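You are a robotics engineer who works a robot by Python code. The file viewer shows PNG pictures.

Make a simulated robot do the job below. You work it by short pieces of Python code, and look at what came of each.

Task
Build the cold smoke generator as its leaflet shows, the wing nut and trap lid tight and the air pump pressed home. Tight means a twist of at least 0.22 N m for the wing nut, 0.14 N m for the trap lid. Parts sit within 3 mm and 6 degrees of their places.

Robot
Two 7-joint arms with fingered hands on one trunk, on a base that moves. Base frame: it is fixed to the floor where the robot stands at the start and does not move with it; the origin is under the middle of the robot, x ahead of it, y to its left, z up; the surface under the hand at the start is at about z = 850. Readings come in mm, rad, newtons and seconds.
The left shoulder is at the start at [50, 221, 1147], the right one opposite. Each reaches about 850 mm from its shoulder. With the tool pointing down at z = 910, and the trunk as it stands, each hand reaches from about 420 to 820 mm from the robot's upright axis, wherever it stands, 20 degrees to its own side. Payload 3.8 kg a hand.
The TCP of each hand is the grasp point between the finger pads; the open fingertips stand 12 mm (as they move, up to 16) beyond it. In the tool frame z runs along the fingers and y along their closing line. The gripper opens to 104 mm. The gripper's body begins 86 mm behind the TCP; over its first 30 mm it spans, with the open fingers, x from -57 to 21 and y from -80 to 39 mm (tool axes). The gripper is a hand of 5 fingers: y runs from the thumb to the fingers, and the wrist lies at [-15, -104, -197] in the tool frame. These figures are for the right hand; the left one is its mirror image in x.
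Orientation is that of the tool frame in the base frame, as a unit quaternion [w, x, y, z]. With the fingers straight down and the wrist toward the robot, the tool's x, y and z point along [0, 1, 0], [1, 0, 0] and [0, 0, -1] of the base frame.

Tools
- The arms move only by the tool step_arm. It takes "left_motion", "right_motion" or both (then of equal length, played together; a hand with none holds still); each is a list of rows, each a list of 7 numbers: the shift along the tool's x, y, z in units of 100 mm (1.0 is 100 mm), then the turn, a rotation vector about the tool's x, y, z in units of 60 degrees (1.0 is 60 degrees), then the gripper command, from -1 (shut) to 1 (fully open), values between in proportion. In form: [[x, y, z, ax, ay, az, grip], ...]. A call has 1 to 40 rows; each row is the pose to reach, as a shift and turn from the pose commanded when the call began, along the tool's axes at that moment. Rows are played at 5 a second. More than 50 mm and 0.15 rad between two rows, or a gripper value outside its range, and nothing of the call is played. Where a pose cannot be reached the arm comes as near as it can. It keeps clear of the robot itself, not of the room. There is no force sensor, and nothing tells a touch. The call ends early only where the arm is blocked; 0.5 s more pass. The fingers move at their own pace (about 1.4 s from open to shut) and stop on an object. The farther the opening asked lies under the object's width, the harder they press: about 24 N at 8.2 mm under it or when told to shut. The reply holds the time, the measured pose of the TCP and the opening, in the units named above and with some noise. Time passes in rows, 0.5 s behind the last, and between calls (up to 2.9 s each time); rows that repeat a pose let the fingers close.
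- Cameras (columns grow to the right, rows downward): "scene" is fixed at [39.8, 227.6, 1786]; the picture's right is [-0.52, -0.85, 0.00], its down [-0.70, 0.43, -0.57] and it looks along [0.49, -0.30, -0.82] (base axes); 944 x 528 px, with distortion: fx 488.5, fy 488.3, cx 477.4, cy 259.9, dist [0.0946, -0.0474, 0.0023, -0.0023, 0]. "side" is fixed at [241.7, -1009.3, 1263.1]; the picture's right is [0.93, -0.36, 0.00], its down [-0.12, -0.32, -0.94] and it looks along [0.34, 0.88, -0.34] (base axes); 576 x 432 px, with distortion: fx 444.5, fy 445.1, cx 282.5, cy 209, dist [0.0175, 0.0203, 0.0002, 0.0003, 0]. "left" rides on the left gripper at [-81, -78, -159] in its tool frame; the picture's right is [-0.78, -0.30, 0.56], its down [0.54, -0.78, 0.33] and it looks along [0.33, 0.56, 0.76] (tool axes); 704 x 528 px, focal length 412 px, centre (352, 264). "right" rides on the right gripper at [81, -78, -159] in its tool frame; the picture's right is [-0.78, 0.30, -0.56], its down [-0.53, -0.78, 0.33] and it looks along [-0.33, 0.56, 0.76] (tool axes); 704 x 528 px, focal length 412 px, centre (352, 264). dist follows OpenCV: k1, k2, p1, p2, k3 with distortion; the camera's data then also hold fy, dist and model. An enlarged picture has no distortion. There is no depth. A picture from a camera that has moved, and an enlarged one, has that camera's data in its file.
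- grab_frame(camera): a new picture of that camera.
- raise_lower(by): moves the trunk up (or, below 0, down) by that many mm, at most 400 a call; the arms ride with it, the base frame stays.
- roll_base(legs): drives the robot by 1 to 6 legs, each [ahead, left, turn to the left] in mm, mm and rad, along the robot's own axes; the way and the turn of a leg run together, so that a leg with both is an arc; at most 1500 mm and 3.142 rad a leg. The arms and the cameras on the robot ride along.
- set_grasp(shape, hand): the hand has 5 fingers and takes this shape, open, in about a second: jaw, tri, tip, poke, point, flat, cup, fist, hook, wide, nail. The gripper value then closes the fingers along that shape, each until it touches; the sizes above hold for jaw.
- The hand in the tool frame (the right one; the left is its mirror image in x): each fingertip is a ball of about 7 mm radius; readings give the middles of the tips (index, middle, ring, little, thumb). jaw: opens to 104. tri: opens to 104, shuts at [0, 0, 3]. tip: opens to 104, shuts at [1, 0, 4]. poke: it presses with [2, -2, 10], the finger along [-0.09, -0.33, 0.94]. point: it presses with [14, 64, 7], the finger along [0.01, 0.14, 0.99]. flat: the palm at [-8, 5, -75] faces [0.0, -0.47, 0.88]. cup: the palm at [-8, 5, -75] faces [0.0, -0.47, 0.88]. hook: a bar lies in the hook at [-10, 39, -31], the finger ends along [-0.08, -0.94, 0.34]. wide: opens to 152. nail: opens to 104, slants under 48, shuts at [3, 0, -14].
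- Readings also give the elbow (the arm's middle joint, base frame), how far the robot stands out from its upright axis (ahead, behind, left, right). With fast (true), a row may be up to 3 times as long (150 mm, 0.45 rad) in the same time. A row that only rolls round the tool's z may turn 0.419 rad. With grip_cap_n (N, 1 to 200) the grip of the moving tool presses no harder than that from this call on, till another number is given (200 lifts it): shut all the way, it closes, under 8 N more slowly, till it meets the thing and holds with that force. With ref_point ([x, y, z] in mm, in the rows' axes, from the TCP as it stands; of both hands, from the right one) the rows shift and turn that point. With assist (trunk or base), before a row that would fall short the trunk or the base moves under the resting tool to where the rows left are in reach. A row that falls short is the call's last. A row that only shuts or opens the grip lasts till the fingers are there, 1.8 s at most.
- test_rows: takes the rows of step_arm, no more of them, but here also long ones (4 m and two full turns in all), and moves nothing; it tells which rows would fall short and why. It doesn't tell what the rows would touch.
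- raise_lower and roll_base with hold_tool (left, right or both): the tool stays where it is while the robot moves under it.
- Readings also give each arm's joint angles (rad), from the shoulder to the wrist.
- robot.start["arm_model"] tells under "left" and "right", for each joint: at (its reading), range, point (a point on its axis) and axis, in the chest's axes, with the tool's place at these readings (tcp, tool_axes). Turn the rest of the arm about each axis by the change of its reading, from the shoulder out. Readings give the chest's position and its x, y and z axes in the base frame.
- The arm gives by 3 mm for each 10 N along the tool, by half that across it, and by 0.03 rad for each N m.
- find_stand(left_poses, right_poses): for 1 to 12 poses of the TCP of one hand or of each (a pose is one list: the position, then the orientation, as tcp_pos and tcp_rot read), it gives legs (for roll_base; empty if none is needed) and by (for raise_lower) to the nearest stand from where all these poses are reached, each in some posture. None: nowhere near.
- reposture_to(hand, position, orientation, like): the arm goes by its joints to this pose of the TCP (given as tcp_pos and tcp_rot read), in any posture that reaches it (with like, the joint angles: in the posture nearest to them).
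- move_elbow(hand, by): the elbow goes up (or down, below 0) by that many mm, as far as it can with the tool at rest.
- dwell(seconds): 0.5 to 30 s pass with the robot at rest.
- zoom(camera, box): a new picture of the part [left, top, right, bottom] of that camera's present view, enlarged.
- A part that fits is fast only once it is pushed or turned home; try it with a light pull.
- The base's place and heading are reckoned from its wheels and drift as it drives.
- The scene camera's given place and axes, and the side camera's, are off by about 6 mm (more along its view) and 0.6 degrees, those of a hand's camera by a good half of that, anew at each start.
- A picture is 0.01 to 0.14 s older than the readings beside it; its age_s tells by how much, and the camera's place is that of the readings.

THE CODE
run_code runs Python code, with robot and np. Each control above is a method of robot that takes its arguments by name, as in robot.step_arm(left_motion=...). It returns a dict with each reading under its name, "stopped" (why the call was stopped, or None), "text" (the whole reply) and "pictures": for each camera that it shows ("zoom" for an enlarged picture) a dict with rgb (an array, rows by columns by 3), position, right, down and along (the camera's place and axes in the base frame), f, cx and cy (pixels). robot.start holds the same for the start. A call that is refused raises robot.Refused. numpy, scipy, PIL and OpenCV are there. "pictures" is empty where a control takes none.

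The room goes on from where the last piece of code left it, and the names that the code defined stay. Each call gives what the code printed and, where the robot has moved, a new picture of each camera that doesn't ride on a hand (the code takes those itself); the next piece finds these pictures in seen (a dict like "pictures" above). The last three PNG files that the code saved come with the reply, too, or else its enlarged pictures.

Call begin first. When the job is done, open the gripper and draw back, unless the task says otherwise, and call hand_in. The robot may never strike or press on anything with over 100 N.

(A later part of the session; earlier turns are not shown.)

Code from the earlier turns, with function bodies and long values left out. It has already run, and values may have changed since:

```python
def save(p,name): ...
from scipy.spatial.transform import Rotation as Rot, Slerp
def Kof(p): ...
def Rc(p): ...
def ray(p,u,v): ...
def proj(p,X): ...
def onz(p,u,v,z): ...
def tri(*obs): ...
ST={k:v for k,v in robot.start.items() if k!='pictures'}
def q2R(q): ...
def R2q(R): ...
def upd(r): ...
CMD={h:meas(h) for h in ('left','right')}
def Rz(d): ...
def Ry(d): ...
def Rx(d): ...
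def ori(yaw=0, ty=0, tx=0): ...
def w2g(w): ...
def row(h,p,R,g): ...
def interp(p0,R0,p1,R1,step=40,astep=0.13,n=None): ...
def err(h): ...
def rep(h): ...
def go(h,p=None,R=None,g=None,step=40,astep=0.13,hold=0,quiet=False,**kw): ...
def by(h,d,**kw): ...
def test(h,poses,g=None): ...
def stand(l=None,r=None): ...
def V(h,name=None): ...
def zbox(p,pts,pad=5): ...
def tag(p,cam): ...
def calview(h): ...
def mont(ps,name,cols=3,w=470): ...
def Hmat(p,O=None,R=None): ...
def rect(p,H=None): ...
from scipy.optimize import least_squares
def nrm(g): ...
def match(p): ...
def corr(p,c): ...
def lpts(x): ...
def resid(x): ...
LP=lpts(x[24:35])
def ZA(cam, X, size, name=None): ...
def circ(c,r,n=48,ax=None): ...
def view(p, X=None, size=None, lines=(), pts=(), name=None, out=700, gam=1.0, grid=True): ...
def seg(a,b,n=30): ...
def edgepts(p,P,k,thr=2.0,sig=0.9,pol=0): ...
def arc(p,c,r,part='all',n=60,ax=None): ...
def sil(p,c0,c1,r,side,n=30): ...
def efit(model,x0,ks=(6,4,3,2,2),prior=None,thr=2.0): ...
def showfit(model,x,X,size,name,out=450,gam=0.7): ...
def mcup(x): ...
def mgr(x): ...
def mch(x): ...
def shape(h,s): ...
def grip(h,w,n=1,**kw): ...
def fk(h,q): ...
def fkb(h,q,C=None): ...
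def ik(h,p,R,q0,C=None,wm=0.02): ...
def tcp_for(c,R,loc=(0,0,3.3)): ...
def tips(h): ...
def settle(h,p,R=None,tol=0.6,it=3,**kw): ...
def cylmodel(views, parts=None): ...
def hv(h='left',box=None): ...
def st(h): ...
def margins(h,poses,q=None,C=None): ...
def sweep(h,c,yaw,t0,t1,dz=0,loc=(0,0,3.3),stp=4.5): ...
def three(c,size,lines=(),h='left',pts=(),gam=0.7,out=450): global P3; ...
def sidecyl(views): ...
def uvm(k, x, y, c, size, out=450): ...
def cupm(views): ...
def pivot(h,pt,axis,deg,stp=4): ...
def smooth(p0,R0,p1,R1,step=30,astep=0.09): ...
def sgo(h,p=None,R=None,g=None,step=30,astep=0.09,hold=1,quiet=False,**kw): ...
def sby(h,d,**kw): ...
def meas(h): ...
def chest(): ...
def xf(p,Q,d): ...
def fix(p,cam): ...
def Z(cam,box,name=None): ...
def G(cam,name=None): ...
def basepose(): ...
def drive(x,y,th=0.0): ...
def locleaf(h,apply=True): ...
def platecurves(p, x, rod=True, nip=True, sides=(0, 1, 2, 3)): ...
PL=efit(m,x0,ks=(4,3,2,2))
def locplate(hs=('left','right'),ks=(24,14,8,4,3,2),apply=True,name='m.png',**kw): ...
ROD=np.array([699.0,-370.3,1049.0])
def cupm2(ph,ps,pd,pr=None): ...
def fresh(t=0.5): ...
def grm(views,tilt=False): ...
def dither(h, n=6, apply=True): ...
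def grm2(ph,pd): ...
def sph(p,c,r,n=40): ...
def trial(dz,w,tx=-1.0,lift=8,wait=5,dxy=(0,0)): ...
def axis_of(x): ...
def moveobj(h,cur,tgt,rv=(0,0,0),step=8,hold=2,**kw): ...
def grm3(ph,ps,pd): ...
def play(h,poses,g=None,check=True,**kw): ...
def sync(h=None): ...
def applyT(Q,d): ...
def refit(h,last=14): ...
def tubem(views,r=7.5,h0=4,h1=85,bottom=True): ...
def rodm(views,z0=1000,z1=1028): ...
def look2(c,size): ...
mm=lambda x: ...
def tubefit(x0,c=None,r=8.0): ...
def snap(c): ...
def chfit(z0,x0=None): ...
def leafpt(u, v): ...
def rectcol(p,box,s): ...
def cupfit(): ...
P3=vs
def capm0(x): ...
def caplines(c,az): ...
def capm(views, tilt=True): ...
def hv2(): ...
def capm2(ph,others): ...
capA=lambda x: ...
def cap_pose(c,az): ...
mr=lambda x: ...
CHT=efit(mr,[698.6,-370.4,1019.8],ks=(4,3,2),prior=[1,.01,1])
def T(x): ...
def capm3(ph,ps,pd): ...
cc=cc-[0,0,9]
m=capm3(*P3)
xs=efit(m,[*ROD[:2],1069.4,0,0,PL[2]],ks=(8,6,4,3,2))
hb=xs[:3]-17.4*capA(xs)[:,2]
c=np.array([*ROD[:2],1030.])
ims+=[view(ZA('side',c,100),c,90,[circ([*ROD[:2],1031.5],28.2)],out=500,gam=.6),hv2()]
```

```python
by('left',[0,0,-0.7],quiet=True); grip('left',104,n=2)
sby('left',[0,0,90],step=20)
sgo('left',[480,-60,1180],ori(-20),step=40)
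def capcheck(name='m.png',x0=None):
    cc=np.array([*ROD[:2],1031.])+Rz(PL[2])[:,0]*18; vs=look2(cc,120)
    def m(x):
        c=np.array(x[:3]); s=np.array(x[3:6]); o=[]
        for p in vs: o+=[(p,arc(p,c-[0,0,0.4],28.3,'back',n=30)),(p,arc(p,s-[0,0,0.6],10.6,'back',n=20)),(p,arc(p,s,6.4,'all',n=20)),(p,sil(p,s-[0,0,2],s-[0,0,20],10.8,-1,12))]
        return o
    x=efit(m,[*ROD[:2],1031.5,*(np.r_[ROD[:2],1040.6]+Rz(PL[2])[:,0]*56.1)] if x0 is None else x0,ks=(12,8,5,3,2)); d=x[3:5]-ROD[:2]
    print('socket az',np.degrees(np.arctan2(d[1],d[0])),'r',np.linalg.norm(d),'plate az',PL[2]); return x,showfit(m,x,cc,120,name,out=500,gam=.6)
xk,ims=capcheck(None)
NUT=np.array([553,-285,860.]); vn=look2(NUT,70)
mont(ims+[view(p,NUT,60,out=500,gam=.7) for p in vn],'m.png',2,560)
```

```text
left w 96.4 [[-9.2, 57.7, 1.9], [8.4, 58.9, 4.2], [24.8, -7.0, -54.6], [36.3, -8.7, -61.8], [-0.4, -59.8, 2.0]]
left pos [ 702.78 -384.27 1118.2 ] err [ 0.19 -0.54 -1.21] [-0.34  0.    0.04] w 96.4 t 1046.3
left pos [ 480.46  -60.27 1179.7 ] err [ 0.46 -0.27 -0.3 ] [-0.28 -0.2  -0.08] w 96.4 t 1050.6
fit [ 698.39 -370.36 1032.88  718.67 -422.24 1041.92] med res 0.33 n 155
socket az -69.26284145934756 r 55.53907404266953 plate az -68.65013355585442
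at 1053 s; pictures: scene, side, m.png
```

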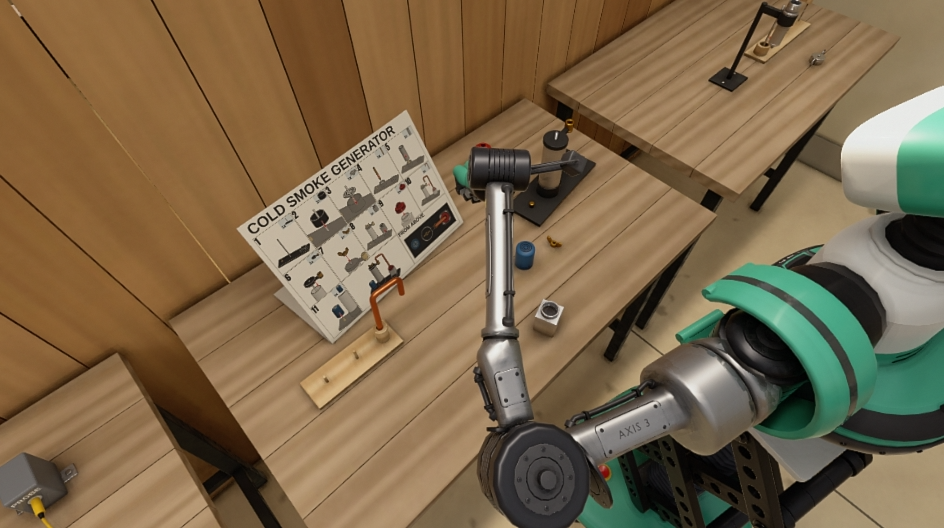

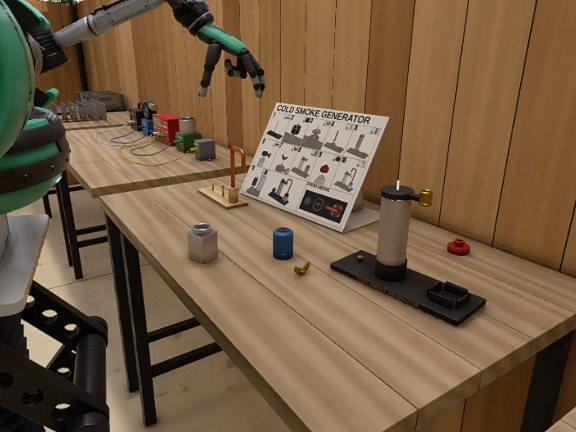

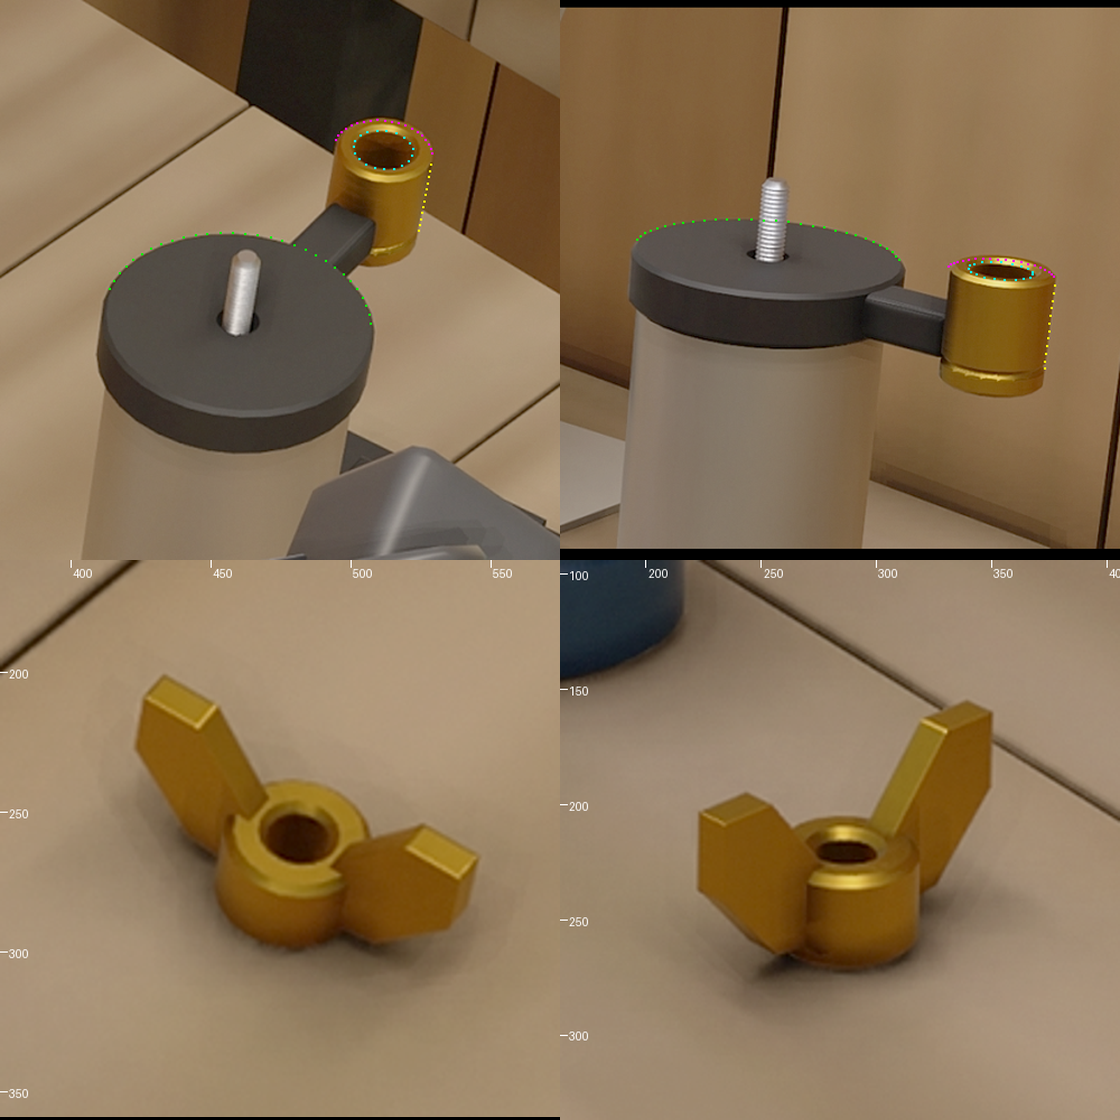

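```python
P3=[None,*vn]; f=lambda k,x,y:uvm(k,x,y,NUT,60,560)
for n,a,b in [('hub top',(300,835),(848,847)),('wingA top',(182,702),(956,714)),('wingB top',(442,851),(735,806)),('wingA outer low',(136,745),(991,785)),('wingB outer low',(462,925),(706,890))]:
    print(n,tri(f(1,*a),f(2,*b)))
q=np.array(ST['left_joint angles'])
for z in (1050,):
    ys=list(range(0,101,20)); print(ys,margins('left',[([*ROD[:2],z],ori(y)) for y in ys]))
    ys=list(range(0,-201,-20)); print(ys,margins('left',[([*ROD[:2],z],ori(y)) for y in ys]))
```

```text
hub top (array([ 552.71, -287.16,  860.12]), array([0.26, 0.26]))
wingA top (array([ 567.87, -281.02,  870.49]), array([0.12, 0.12]))
wingB top (array([ 537.26, -293.01,  870.58]), array([0.09, 0.09]))
wingA outer low (array([ 572.41, -279.36,  860.02]), array([0.78, 0.78]))
wingB outer low (array([ 533.34, -294.09,  861.75]), array([0.44, 0.44]))
[0, 20, 40, 60, 80, 100] [(0, 0.68), (0, 0.57), (0, 0.41), (0, 0.14), (26, 0.02), (54, 0.03)]
[0, -20, -40, -60, -80, -100, -120, -140, -160, -180, -200] [(0, 0.68), (0, 0.74), (0, 0.73), (0, 0.65), (0, 0.37), (26, 0.16), (55, 0.16), (79, 0.16), (96, 0.11), (106, 0.02), (106, 0.0)]
at 1053 s; pictures: none, as the robot has not moved
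```

```python
c0,Rc0=chest(); b0=np.array([*basepose()[:2],0])
def yawrange(h,p,C,tilt=0):
    out=[]
    for sg in (1,-1):
        q=np.array([1.3,0.5,-1.2,1.4,0.9,-1.5,0.9]) if h=='left' else np.array([-0.1,1.5,0.6,1.6,1.8,-1.3,0.5]); y=0
        q,e,m=ik(h,np.array(p,float),ori(0),q,C)
        while abs(y)<220:
            q,e,m=ik(h,np.array(p,float),ori(y+sg*10),q,C)
            if e>0.5 or m<0.05: break
            y+=sg*10
        out.append(y)
    return out
JH=np.array([*ROD[:2],0])+Rz(PL[2])[:,0]*120
for b in [(140,-390),(140,-450),(120,-330),(100,-480),(150,-420)]:
    C=(c0+np.r_[b,0]-b0,Rc0)
    print(b,'rod L',yawrange('left',[*ROD[:2],1050],C),'R',yawrange('right',[*ROD[:2],1050],C),'jar L',yawrange('left',[*JH[:2],950],C),'R',yawrange('right',[*JH[:2],950],C))
print(stand(l=[([916,-308,870],ori(-10))]), stand(l=[([916,-308,870],ori(-10,0,-20))]))
```

```text
(140, -390) rod L [90, -120] R [0, 0] jar L [30, -80] R [0, 0]
(140, -450) rod L [100, -130] R [0, 0] jar L [50, -90] R [0, 0]
(120, -330) rod L [60, -100] R [0, 0] jar L [0, -40] R [0, 0]
(100, -480) rod L [100, -100] R [0, 0] jar L [40, -70] R [0, 0]
(150, -420) rod L [100, -130] R [0, 0] jar L [40, -90] R [0, 0]
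legs: [[75.0, 0.0, 0.0], [0.0, 0.0, -0.524]]
by: -200.0 legs: [[75.0, 0.0, 0.0], [0.0, 0.0, -0.262]]
by: -200.0
at 1056 s; pictures: scene, side
```

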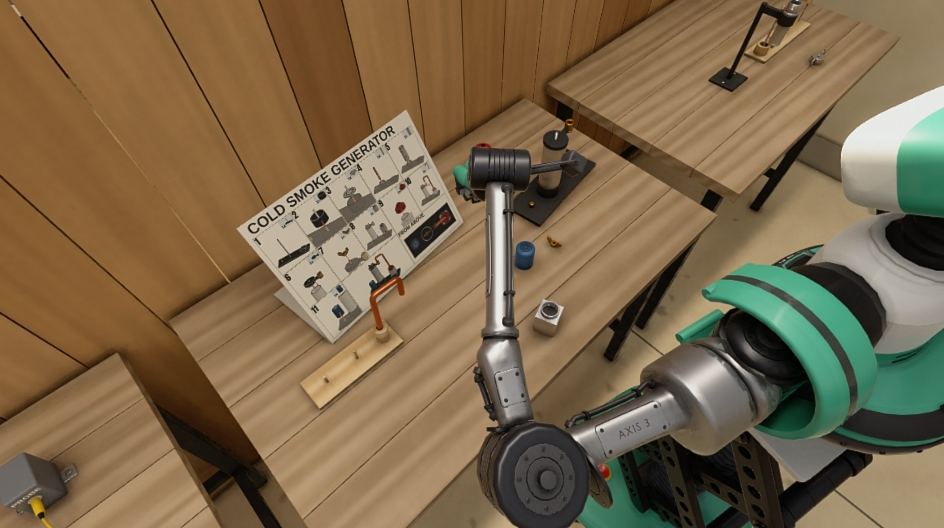

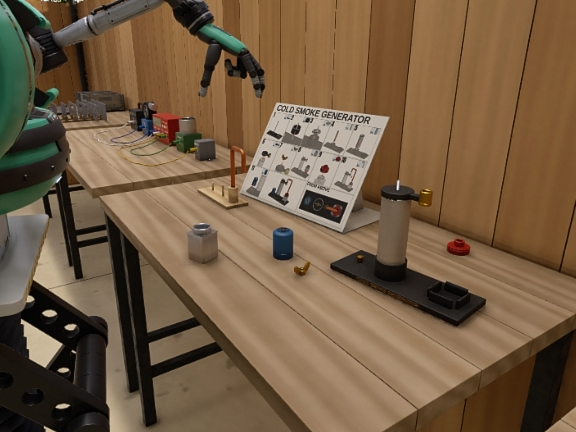

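```python
drive(138,-408,0.012)
def locleaf(h,apply=True):
    p=G(h); z=Z(h,zbox(p,LP)); m=match(z); js=list(m); uv=np.array([m[j] for j in js]); c=LP.mean(0)
    def T(x): Q=Rz(x[2]); return Q,c-Q@c+np.r_[x[:2],0]
    s=least_squares(lambda x:(proj(xf(z,*T(x)),LP[js])-uv).ravel(),np.zeros(3),loss='soft_l1')
    print('loc',h,len(js),s.x,'rms',np.sqrt(np.mean(s.fun**2)).round(2))
    if apply: applyT(*T(s.x))
    return z
def landm(p,sides=(0,1,2,3),nip=True,ch=True):
    o=[(p,P) for _,P in platecurves(p,PL,rod=False,nip=nip,sides=sides)]
    if ch: o+=[(p,sil(p,[*CHT[:2],905],[*CHT[:2],1012],26.4,s,30)) for s in(1,-1)]
    return o
def locplate(h,apply=True,name='m.png',ks=(16,10,6,4,3,2),rot=True,**kw):
    p=ZA(h,[705,-390,930],330); c=np.array([PL[0],PL[1],0])
    def T(x): Q=Rz(x[2]); return Q,c-Q@c+np.r_[x[:2],0]
    def m(x): Q,d=T(x); return [(p,(P-d)@Q) for _,P in landm(p,**kw)]
    x=efit(m,np.zeros(3),ks=ks,prior=[30,30,3 if rot else .001]); ims=showfit(m,x,[705,-390,930],330,name,out=600)
    if apply: applyT(*T(x))
    return ims
CHT=np.array([698.2,-370.4,1020.2])
sgo('left',[580,-100,1150],ori(-10,0,-10),step=30,hold=3)
try: locleaf('left',apply=False)
except Exception as e: print('no leaflet',e)
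ims=locplate('left',apply=False,name=None); mont(ims+[G('left')],'m.png',2,650)
```

```text
base [ 137.5  -409.19    0.01] None []
left pos [ 577.56  -98.79 1149.5 ] err [-2.44  1.21 -0.5 ] [-0.12 -0.25  0.26] w 96.4 t 1062.0
loc left 47 [ 1.59 -0.36 -0.24] rms 0.09
fit [-0.3  -0.15 -0.42] med res 0.24 n 76
at 1065 s; pictures: scene, side, m.png
```

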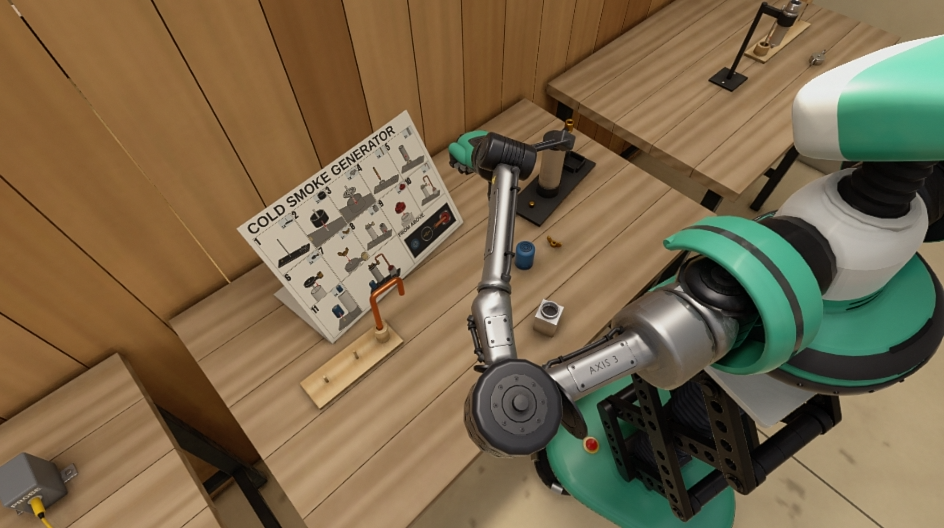

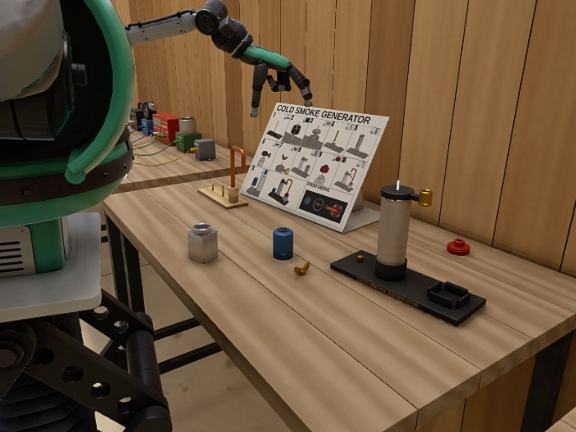

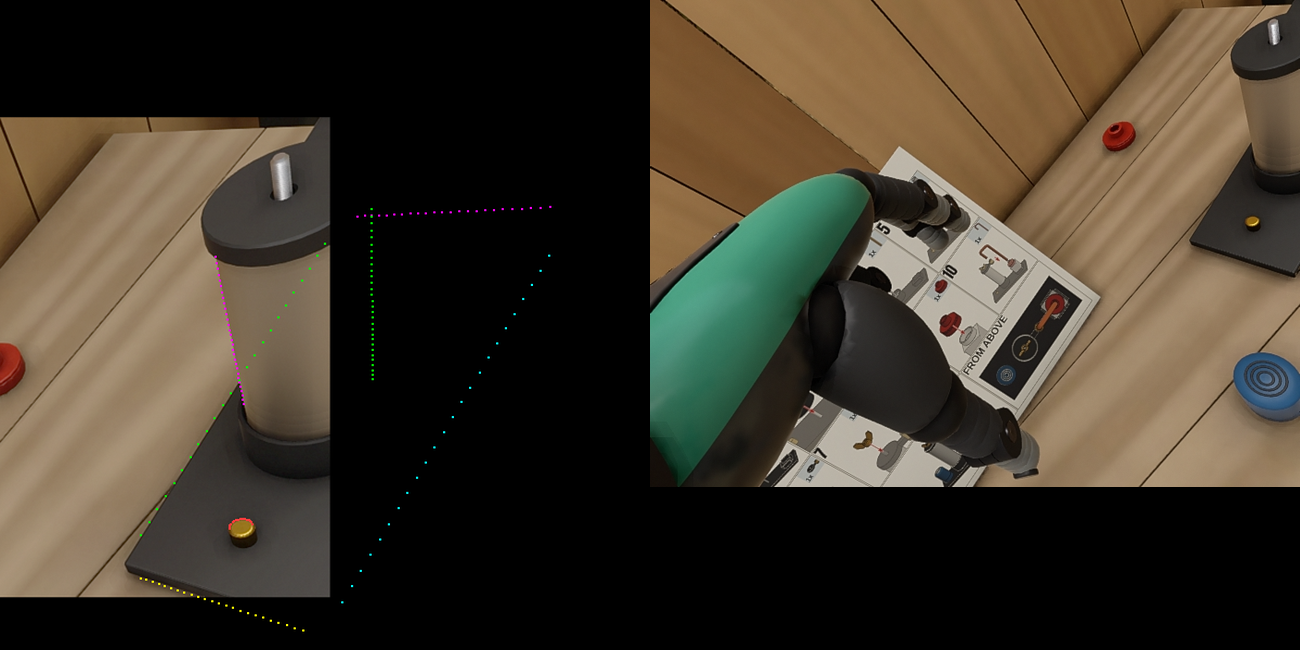

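```python
locleaf('left')
NUT=np.array([552.6,-287.1,850.]); NAZ=21.4
def nutlines(c,az,A=np.eye(3)):
    A=A@Rz(az); o=[circ(c+A[:,2]*10,7.2,ax=A),circ(c+A[:,2]*0.8,8,ax=A)]
    for s in(1,-1):
        P=[np.array(c)+A@np.array([s*u,v,20.5]) for u,v in((13,2),(20,2),(20,-2),(13,-2),(13,2))]; o.append(np.vstack([seg(P[i],P[i+1],5) for i in range(4)]))
    return o
Rg=ori(NAZ-90,0,-2)
sgo('left',[552,-280,1080],ori(-40),step=35,g=w2g(34))
sgo('left',[552,-287,980],Rg,step=30)
sgo('left',tcp_for(NUT+[0,0,42],Rg),step=20,hold=3); refit('left',6); print(ST['left_elbow'])
mont(three(NUT+[0,0,15],80,nutlines(NUT,NAZ),pts=list(tips('left')[[0,1,4]]),out=500),'m.png',3,500)
```

```text
loc left 47 [ 1.59 -0.35 -0.24] rms 0.09
left pos [ 550.   -278.83 1078.8 ] err [-2.    1.17 -1.2 ] [-0.05  0.1   0.1 ] w 35.3 t 1070.9
left pos [ 552.31 -285.42  981.8 ] err [0.31 1.58 1.8 ] [ 0.17 -0.17  0.1 ] w 35.3 t 1073.5
left pos [ 552.41 -285.92  895.6 ] err [-0.15  1.07  0.3 ] [ 0.17 -0.17  0.1 ] w 35.3 t 1076.0
refit left 4 [-0.3   1.24  0.18  0.04 -0.16  0.12]
[309.2, 54.5, 1172.3]
at 1078 s; pictures: scene, side, m.png
```

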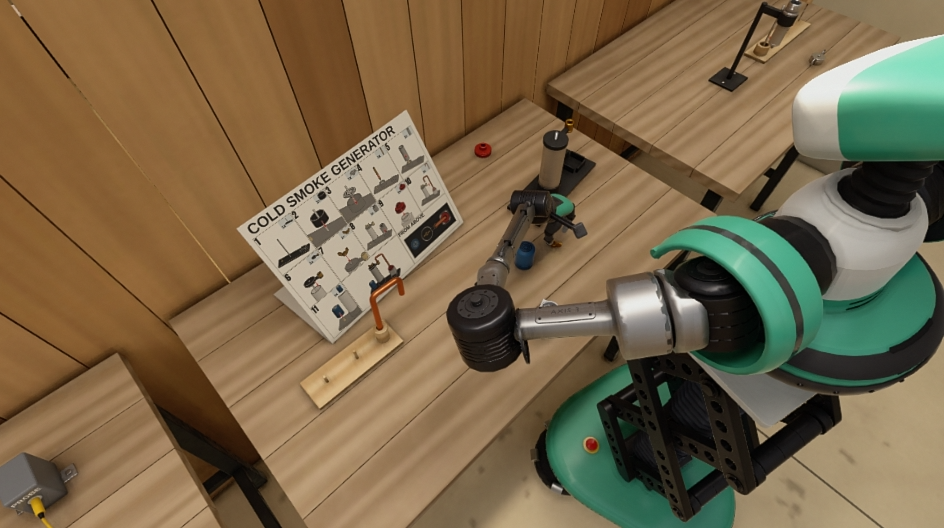

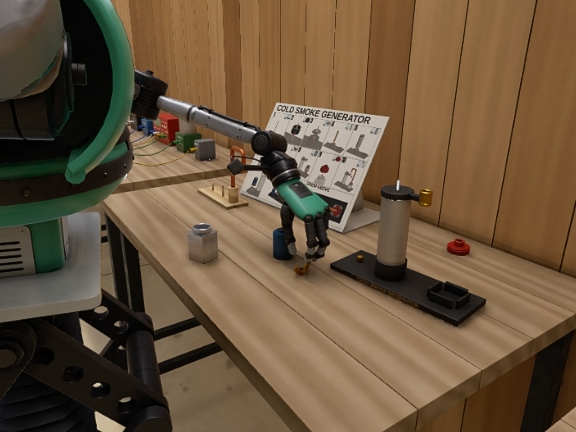

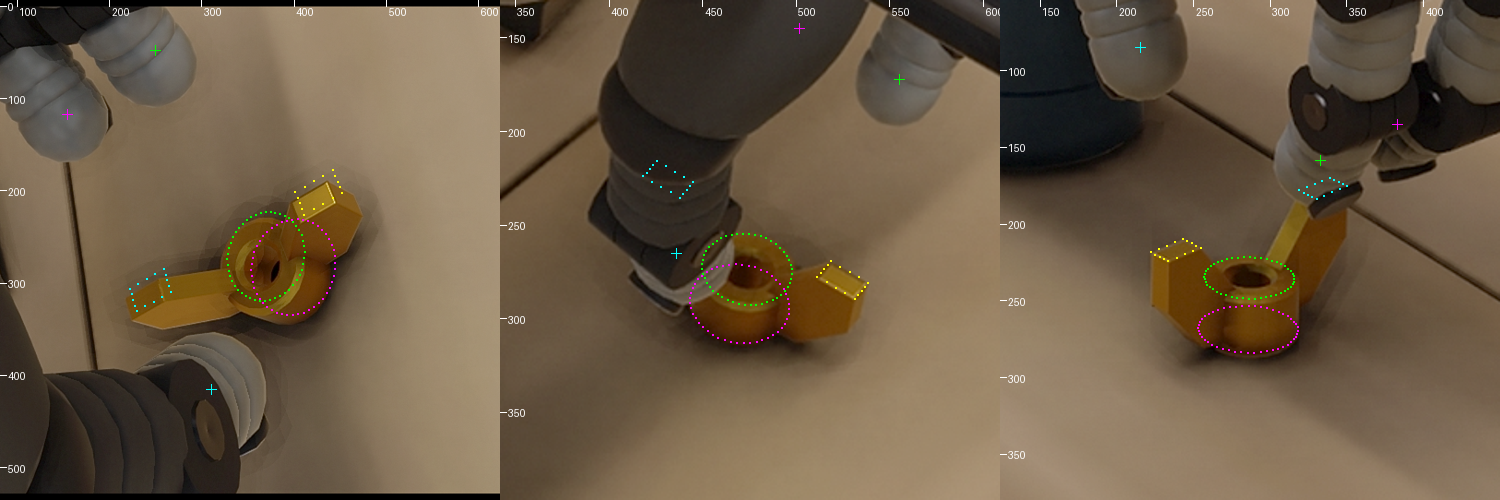

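```python
cN=NUT+[0,0,15]
def nutm(views):
    def m(x):
        A=Rot.from_rotvec(np.radians([x[3],x[4],0])).as_matrix(); c=np.array(x[:3]); B=A@Rz(x[5]); o=[]
        for p in views:
            o+=[(p,arc(p,c+A[:,2]*10,4.2,'all',ax=A,n=16))]
            for s in(1,-1):
                P=[c+B@np.array([s*u,v,20.5]) for u,v in((13.5,2),(19.8,2),(19.8,-2),(13.5,-2),(13.5,2))]
                o+=[(p,seg(P[i]*.85+P[i+1]*.15,P[i]*.15+P[i+1]*.85,4)) for i in range(4)]
        return o
    return m
wa=onz(*uvm(0,148,303,cN,80,500),870.5); wb=onz(*uvm(0,314,202,cN,80,500),870.5); print(wa,wb,(wa+wb)/2)
m=nutm(P3[:1]); xn=efit(m,[*((wa+wb)/2)[:2],850,0,0,NAZ],ks=(5,4,3,2),prior=[2,2,.003,.003,.003,1]); i1=showfit(m,xn,cN,70,None)
NH=np.array([*((xn[:2]+((wa+wb)/2)[:2])/2),850.]); print(NH)
LN=(0,1.0,3.5)
sgo('left',tcp_for(NH+[0,0,7.3],Rg,LN),Rg,step=7,hold=2); print(tips('left')[[0,1,4]])
a=[];b=[]
def hv3(): return Z('left',[310,310,430,400])
def snap(c): a.append(hv3()); b.append(view(ZA('side',c,70),c,60,out=450,gam=.7,grid=False))
snap(cN); grip('left',17,n=1); grip('left',6.5,n=3); snap(cN)
by('left',[0,0,8],step=2,hold=1,quiet=True); st('left'); snap(cN)
fresh(6); st('left'); snap(cN)
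mont(a+b,'m.png',4,400)
```

```text
[ 568.35 -279.08  870.5 ] [ 538.08 -291.75  870.5 ] [ 553.21 -285.42  870.5 ]
fit [ 553.78 -285.72  850.     -0.     -0.     21.5 ] med res 0.22 n 50
[ 553.5  -285.57  850.  ]
left pos [ 553.31 -284.82  863.  ] err [ 0.22 -0.3   2.24] [ 0.14 -0.06  0.1 ] w 35.5 t 1082.1
[[ 554.   -311.12  859.6 ]
 [ 570.51 -303.65  859.6 ]
 [ 544.3  -261.11  858.56]]
left w 17.6 [[-8.3, 13.6, 3.0], [9.4, 13.3, 2.7], [25.3, -6.1, -62.8], [36.0, -6.3, -67.8], [0.7, -11.3, 1.0]]
left w 13.4 [[-8.6, 11.6, 3.0], [9.2, 11.4, 2.9], [24.9, -4.1, -64.8], [37.3, -4.9, -69.9], [-1.5, -10.5, 1.2]]
left t 1089.2 w 11.9 [ -8.5  12.2   5.1   9.2  11.2   3.   -0.6 -10.1   0.9] ring z -64.8
left t 1096.2 w 11.8 [ -8.5  12.2   5.1   9.2  11.2   3.   -0.8 -12.    1.4] ring z -64.8
at 1097 s; pictures: scene, side, m.png
```

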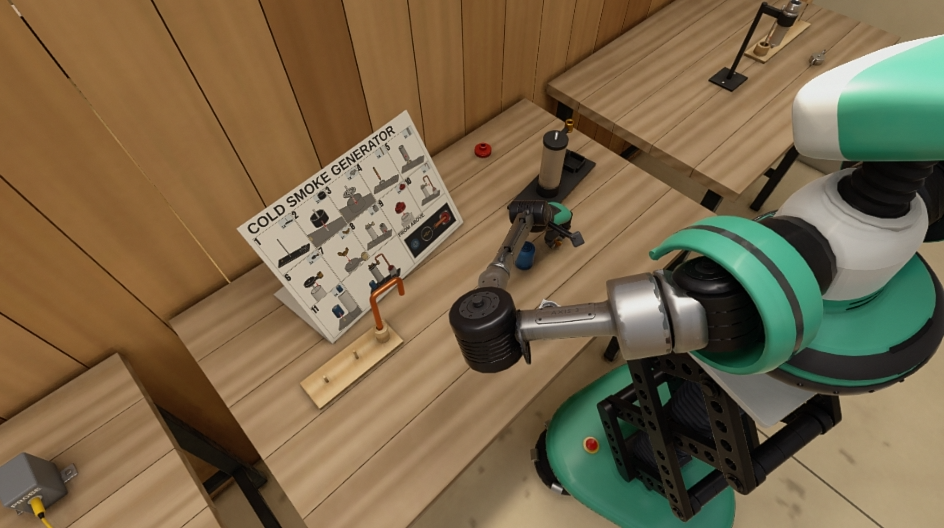

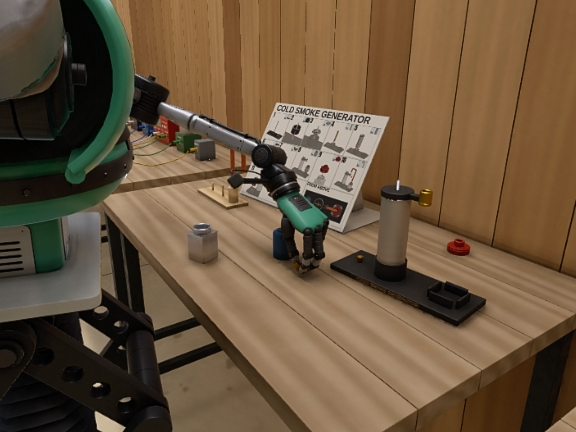

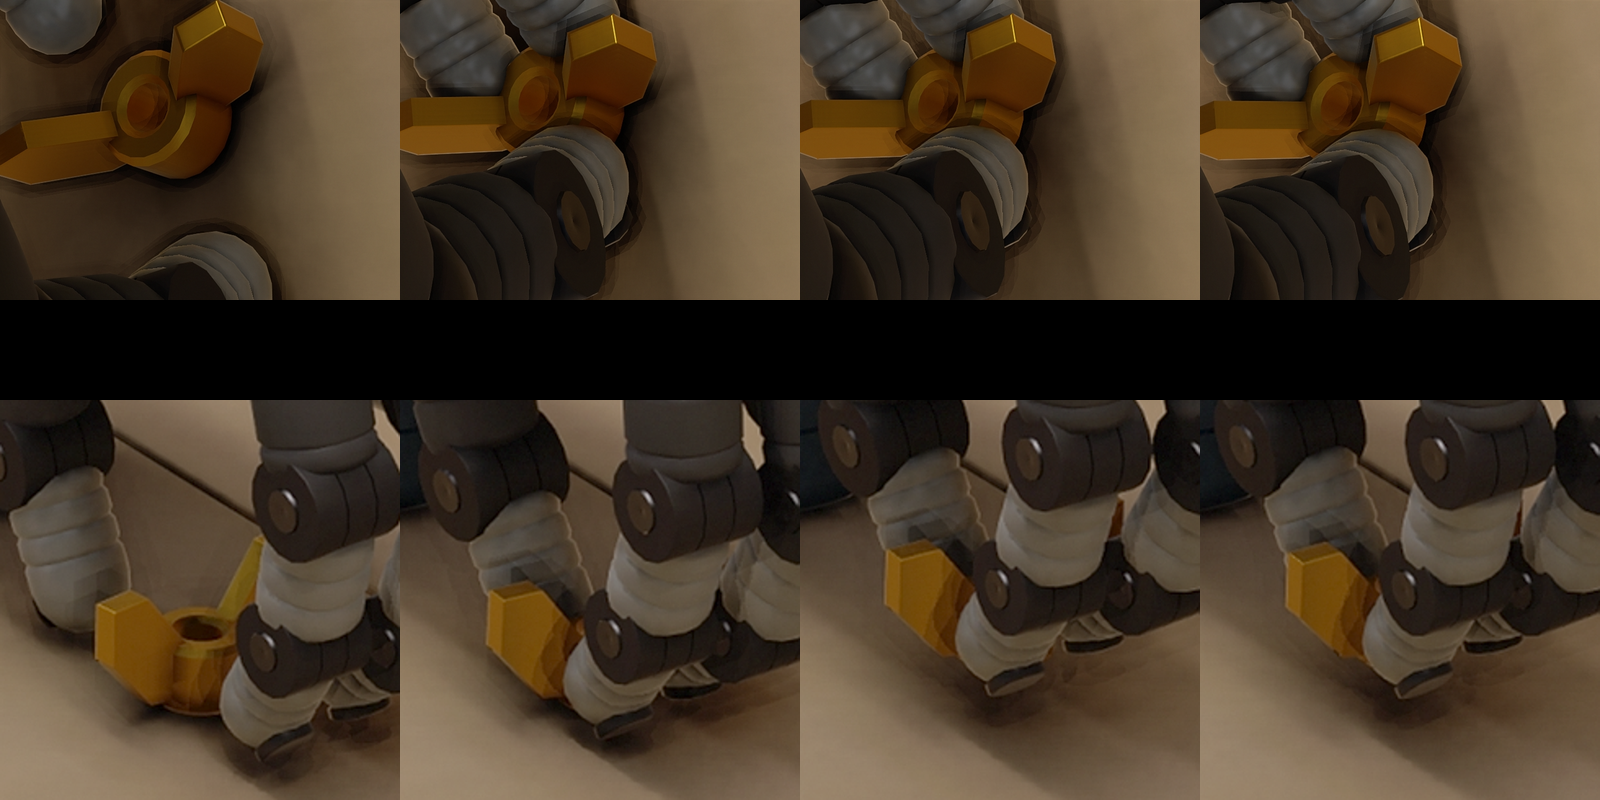

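```python
import inspect
ims=three([553.5,-285.6,870],70)
```

```text
at 1100 s; pictures: 1156_zoom.png, 1157_zoom.png, 1158_zoom.png
```

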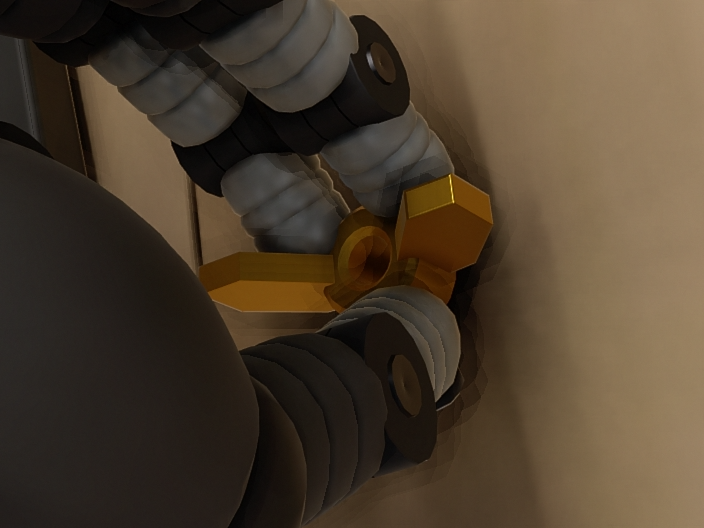

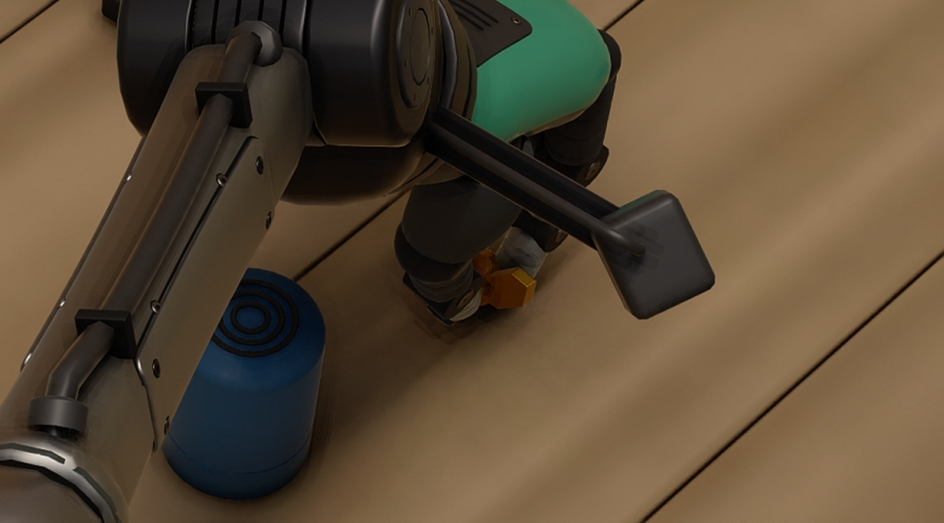

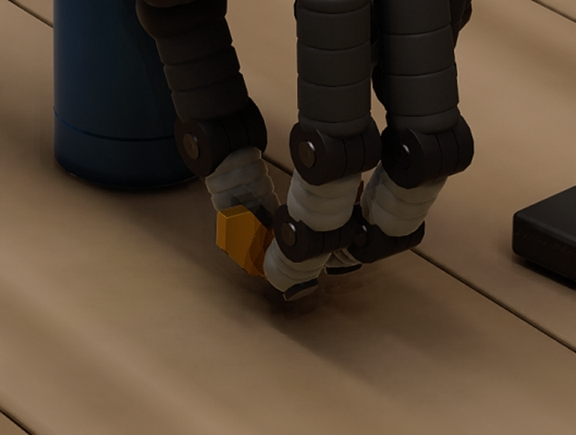

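```python
c0=np.array([553.5,-285.6,857.])
m=nutm(P3[:1])
mont([view(q,[553.5,-285.6,870],70,lines=nutlines(c0,21.4),out=600,gam=.6) for q in P3],'m.png',3,600)
print(tips('left'))
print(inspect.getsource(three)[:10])
```

```text
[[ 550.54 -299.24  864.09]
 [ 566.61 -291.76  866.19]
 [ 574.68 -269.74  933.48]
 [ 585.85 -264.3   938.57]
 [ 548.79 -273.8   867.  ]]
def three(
at 1100 s; pictures: m.png
```

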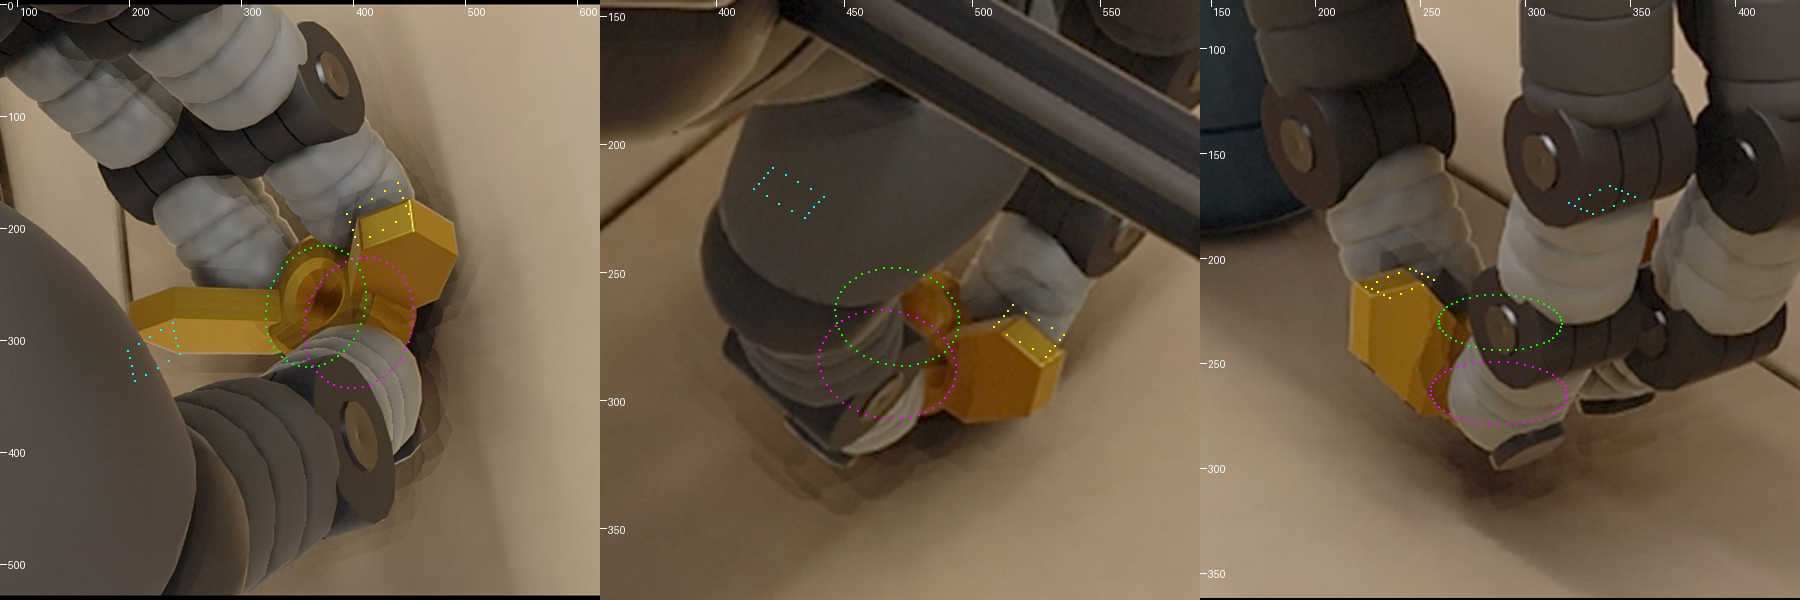

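```python
zz=Z('left',[325,318,425,393]); 
view(zz,name='m.png',out=1300,gam=.6)
```

```text
at 1102 s; pictures: m.png
```

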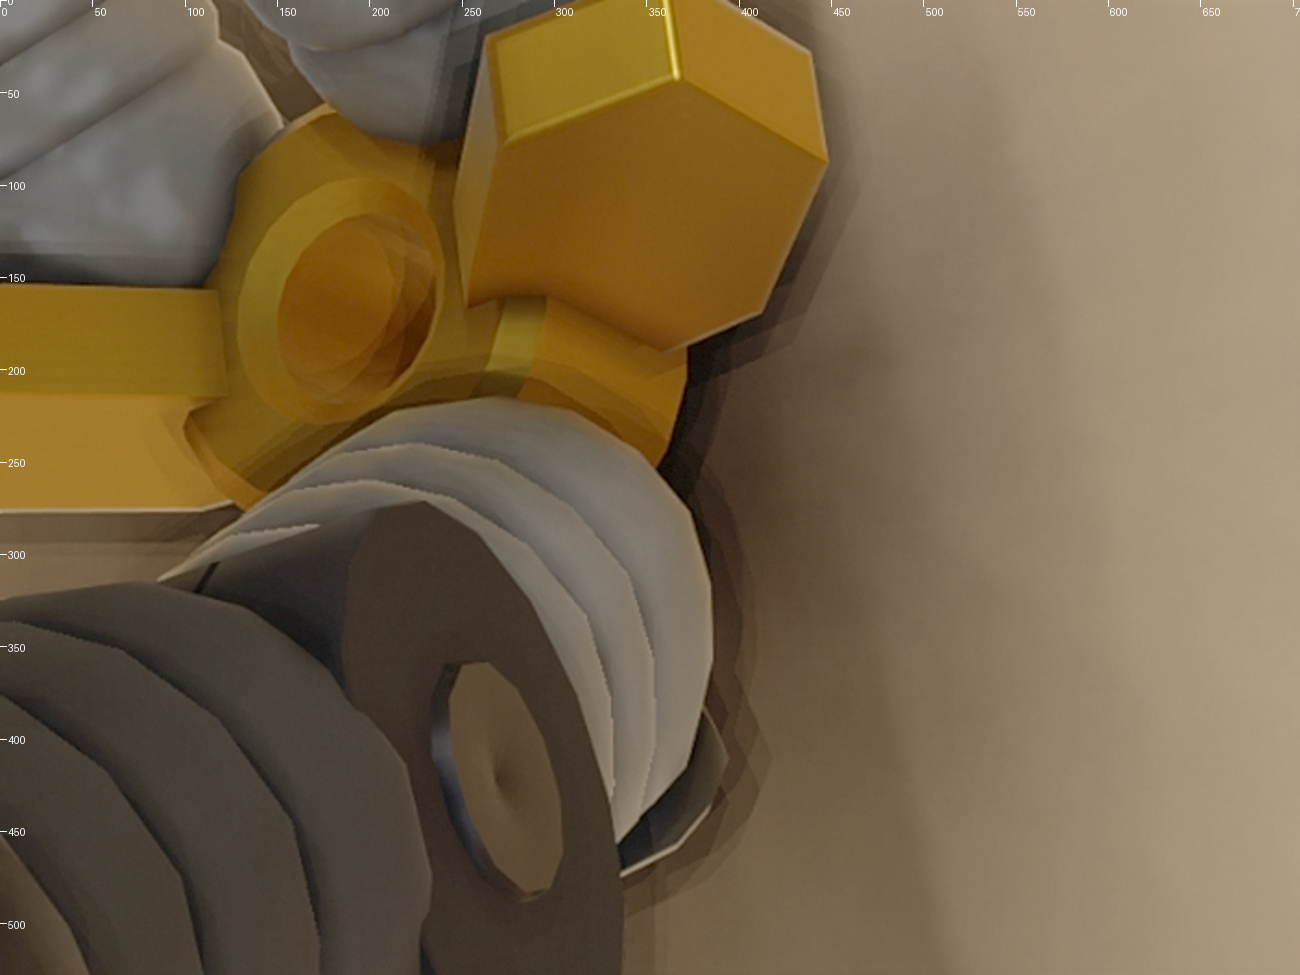

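```python
k=704/1300
cN=np.array([553.5,-285.6,870])
def px(x,y): return np.array([(x+.5)*k-.5,(y+.5)*k-.5])
# wing s=-1 is near; v>0 is the thumb side (az 21.4 -> +v toward +y)
obs=[(zz,px(507,143),('A',-1,2)),(zz,px(680,78),('B',-1,2)),(zz,px(828,160),('C',-1,2)),(zz,px(763,314),('D',-1,2)),(zz,px(467,308),('F',-1,2)),
(zz,px(487,38),('A',-1,-2)),(zz,px(810,53),('C',-1,-2)),(zz,px(226,397),('F',1,2)),(zz,px(217,290),('F',1,-2)),(zz,px(341,300),('H',0,0)),
(P3[0],np.array([243,253.]),('A',1,-2)),(P3[0],np.array([243,281.]),('A',1,2)),(P3[0],np.array([450,175.]),('B',-1,-2)),(P3[0],np.array([199,268.]),('B',1,-2))]
for (x,y),t in (((1002-600,323),('A',-1,2)),((1020-600,313),('A',-1,-2)),((1047-600,362),('B',-1,2)),((1064-600,350),('B',-1,-2))):
    p,u,v=uvm(1,x,y,cN,70,600); obs.append((p,np.array([u,v]),t))
def pt(x,t):
    A=Rot.from_rotvec(np.radians([x[3],x[4],0])).as_matrix()@Rz(x[5])
    sh={'A':(x[6],x[7]),'B':(x[8],x[9]),'C':(x[10],x[11]),'D':(x[12],x[13]),'F':(x[14],10),'H':(0,10)}[t[0]]
    return x[:3]+A@np.array([t[1]*sh[0],t[2],sh[1]])
x0=np.array([553.5,-285.6,857,0,0,28,13.3,20.5,20,20.5,22,15,17,6,5])
def f(x): return np.concatenate([proj(p,pt(x,t))-uv for p,uv,t in obs]+[(x-x0)[[6,7,8,9]]/0.5])
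s=least_squares(f,x0,loss='soft_l1'); print(s.x); print(s.fun.round(1))
xn=s.x
A=Rot.from_rotvec(np.radians([xn[3],xn[4],0])).as_matrix()
mont([view(q,cN,70,lines=nutlines(xn[:3],xn[5],A),out=600,gam=.6) for q in P3],'m.png',3,600)
```

```text
[ 552.42 -286.23  858.58    2.64   -0.49   11.38   12.83   19.94   19.61   20.24   19.74   10.93   11.79    1.59    5.  ]
[-1.6  3.3 -0.2 -0.4  0.4  1.1 -0.   0.   0.4  0.4  0.7 -1.1 -0.4 -1.   0.9  0.2 -0.3  0.1 -0.6 -0.4 -1.8 -0.5  0.   0.3  0.6 -6.2  0.5 -0.2 -2.   4.1  0.1
  1.1 -2.4  2.1  0.1 -0.1 -0.9 -1.1 -0.8 -0.5]
at 1102 s; pictures: m.png
```

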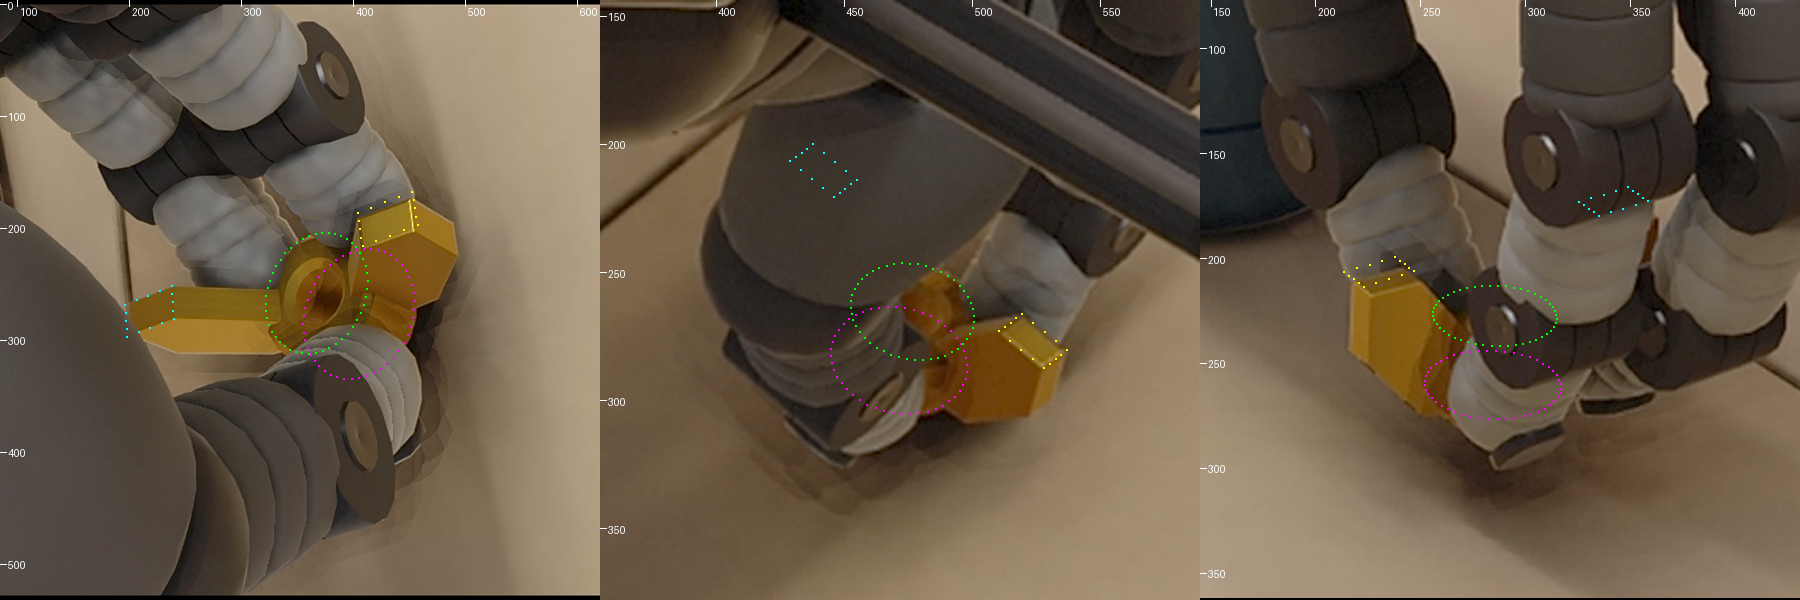

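```python
h='left'
pm,Rm=meas(h)
An=Rot.from_rotvec(np.radians([xn[3],xn[4],0])).as_matrix()@Rz(xn[5])
NL=(CMD[h][1].T@(xn[:3]-CMD[h][0]), CMD[h][1].T@An)
print(NL)
r0=hv3()
sby(h,[0,0,30],step=8)
r1=hv3()
sgo(h,[560,-290,1090],step=25)
r2=hv3()
mont([r0,r1,r2],'m.png',3,500); print(ST['left_elbow'] if 'left_elbow' in ST else [k for k in ST])
```

```text
(array([-1.24,  0.98, 10.23]), array([[ 0.98,  0.17, -0.02],
       [ 0.17, -0.98,  0.07],
       [-0.01, -0.08, -1.  ]]))
left pos [ 553.71 -284.42  898.2 ] err [ 0.62  0.1  -0.56] [ 0.14 -0.06  0.1 ] w 11.8 t 1106.5
left pos [ 559.31 -289.42 1091.6 ] err [-0.69  0.58  1.6 ] [ 0.17 -0.17  0.1 ] w 11.8 t 1110.2
[319.1, 65.4, 1230.7]
at 1111 s; pictures: scene, side, m.png
```

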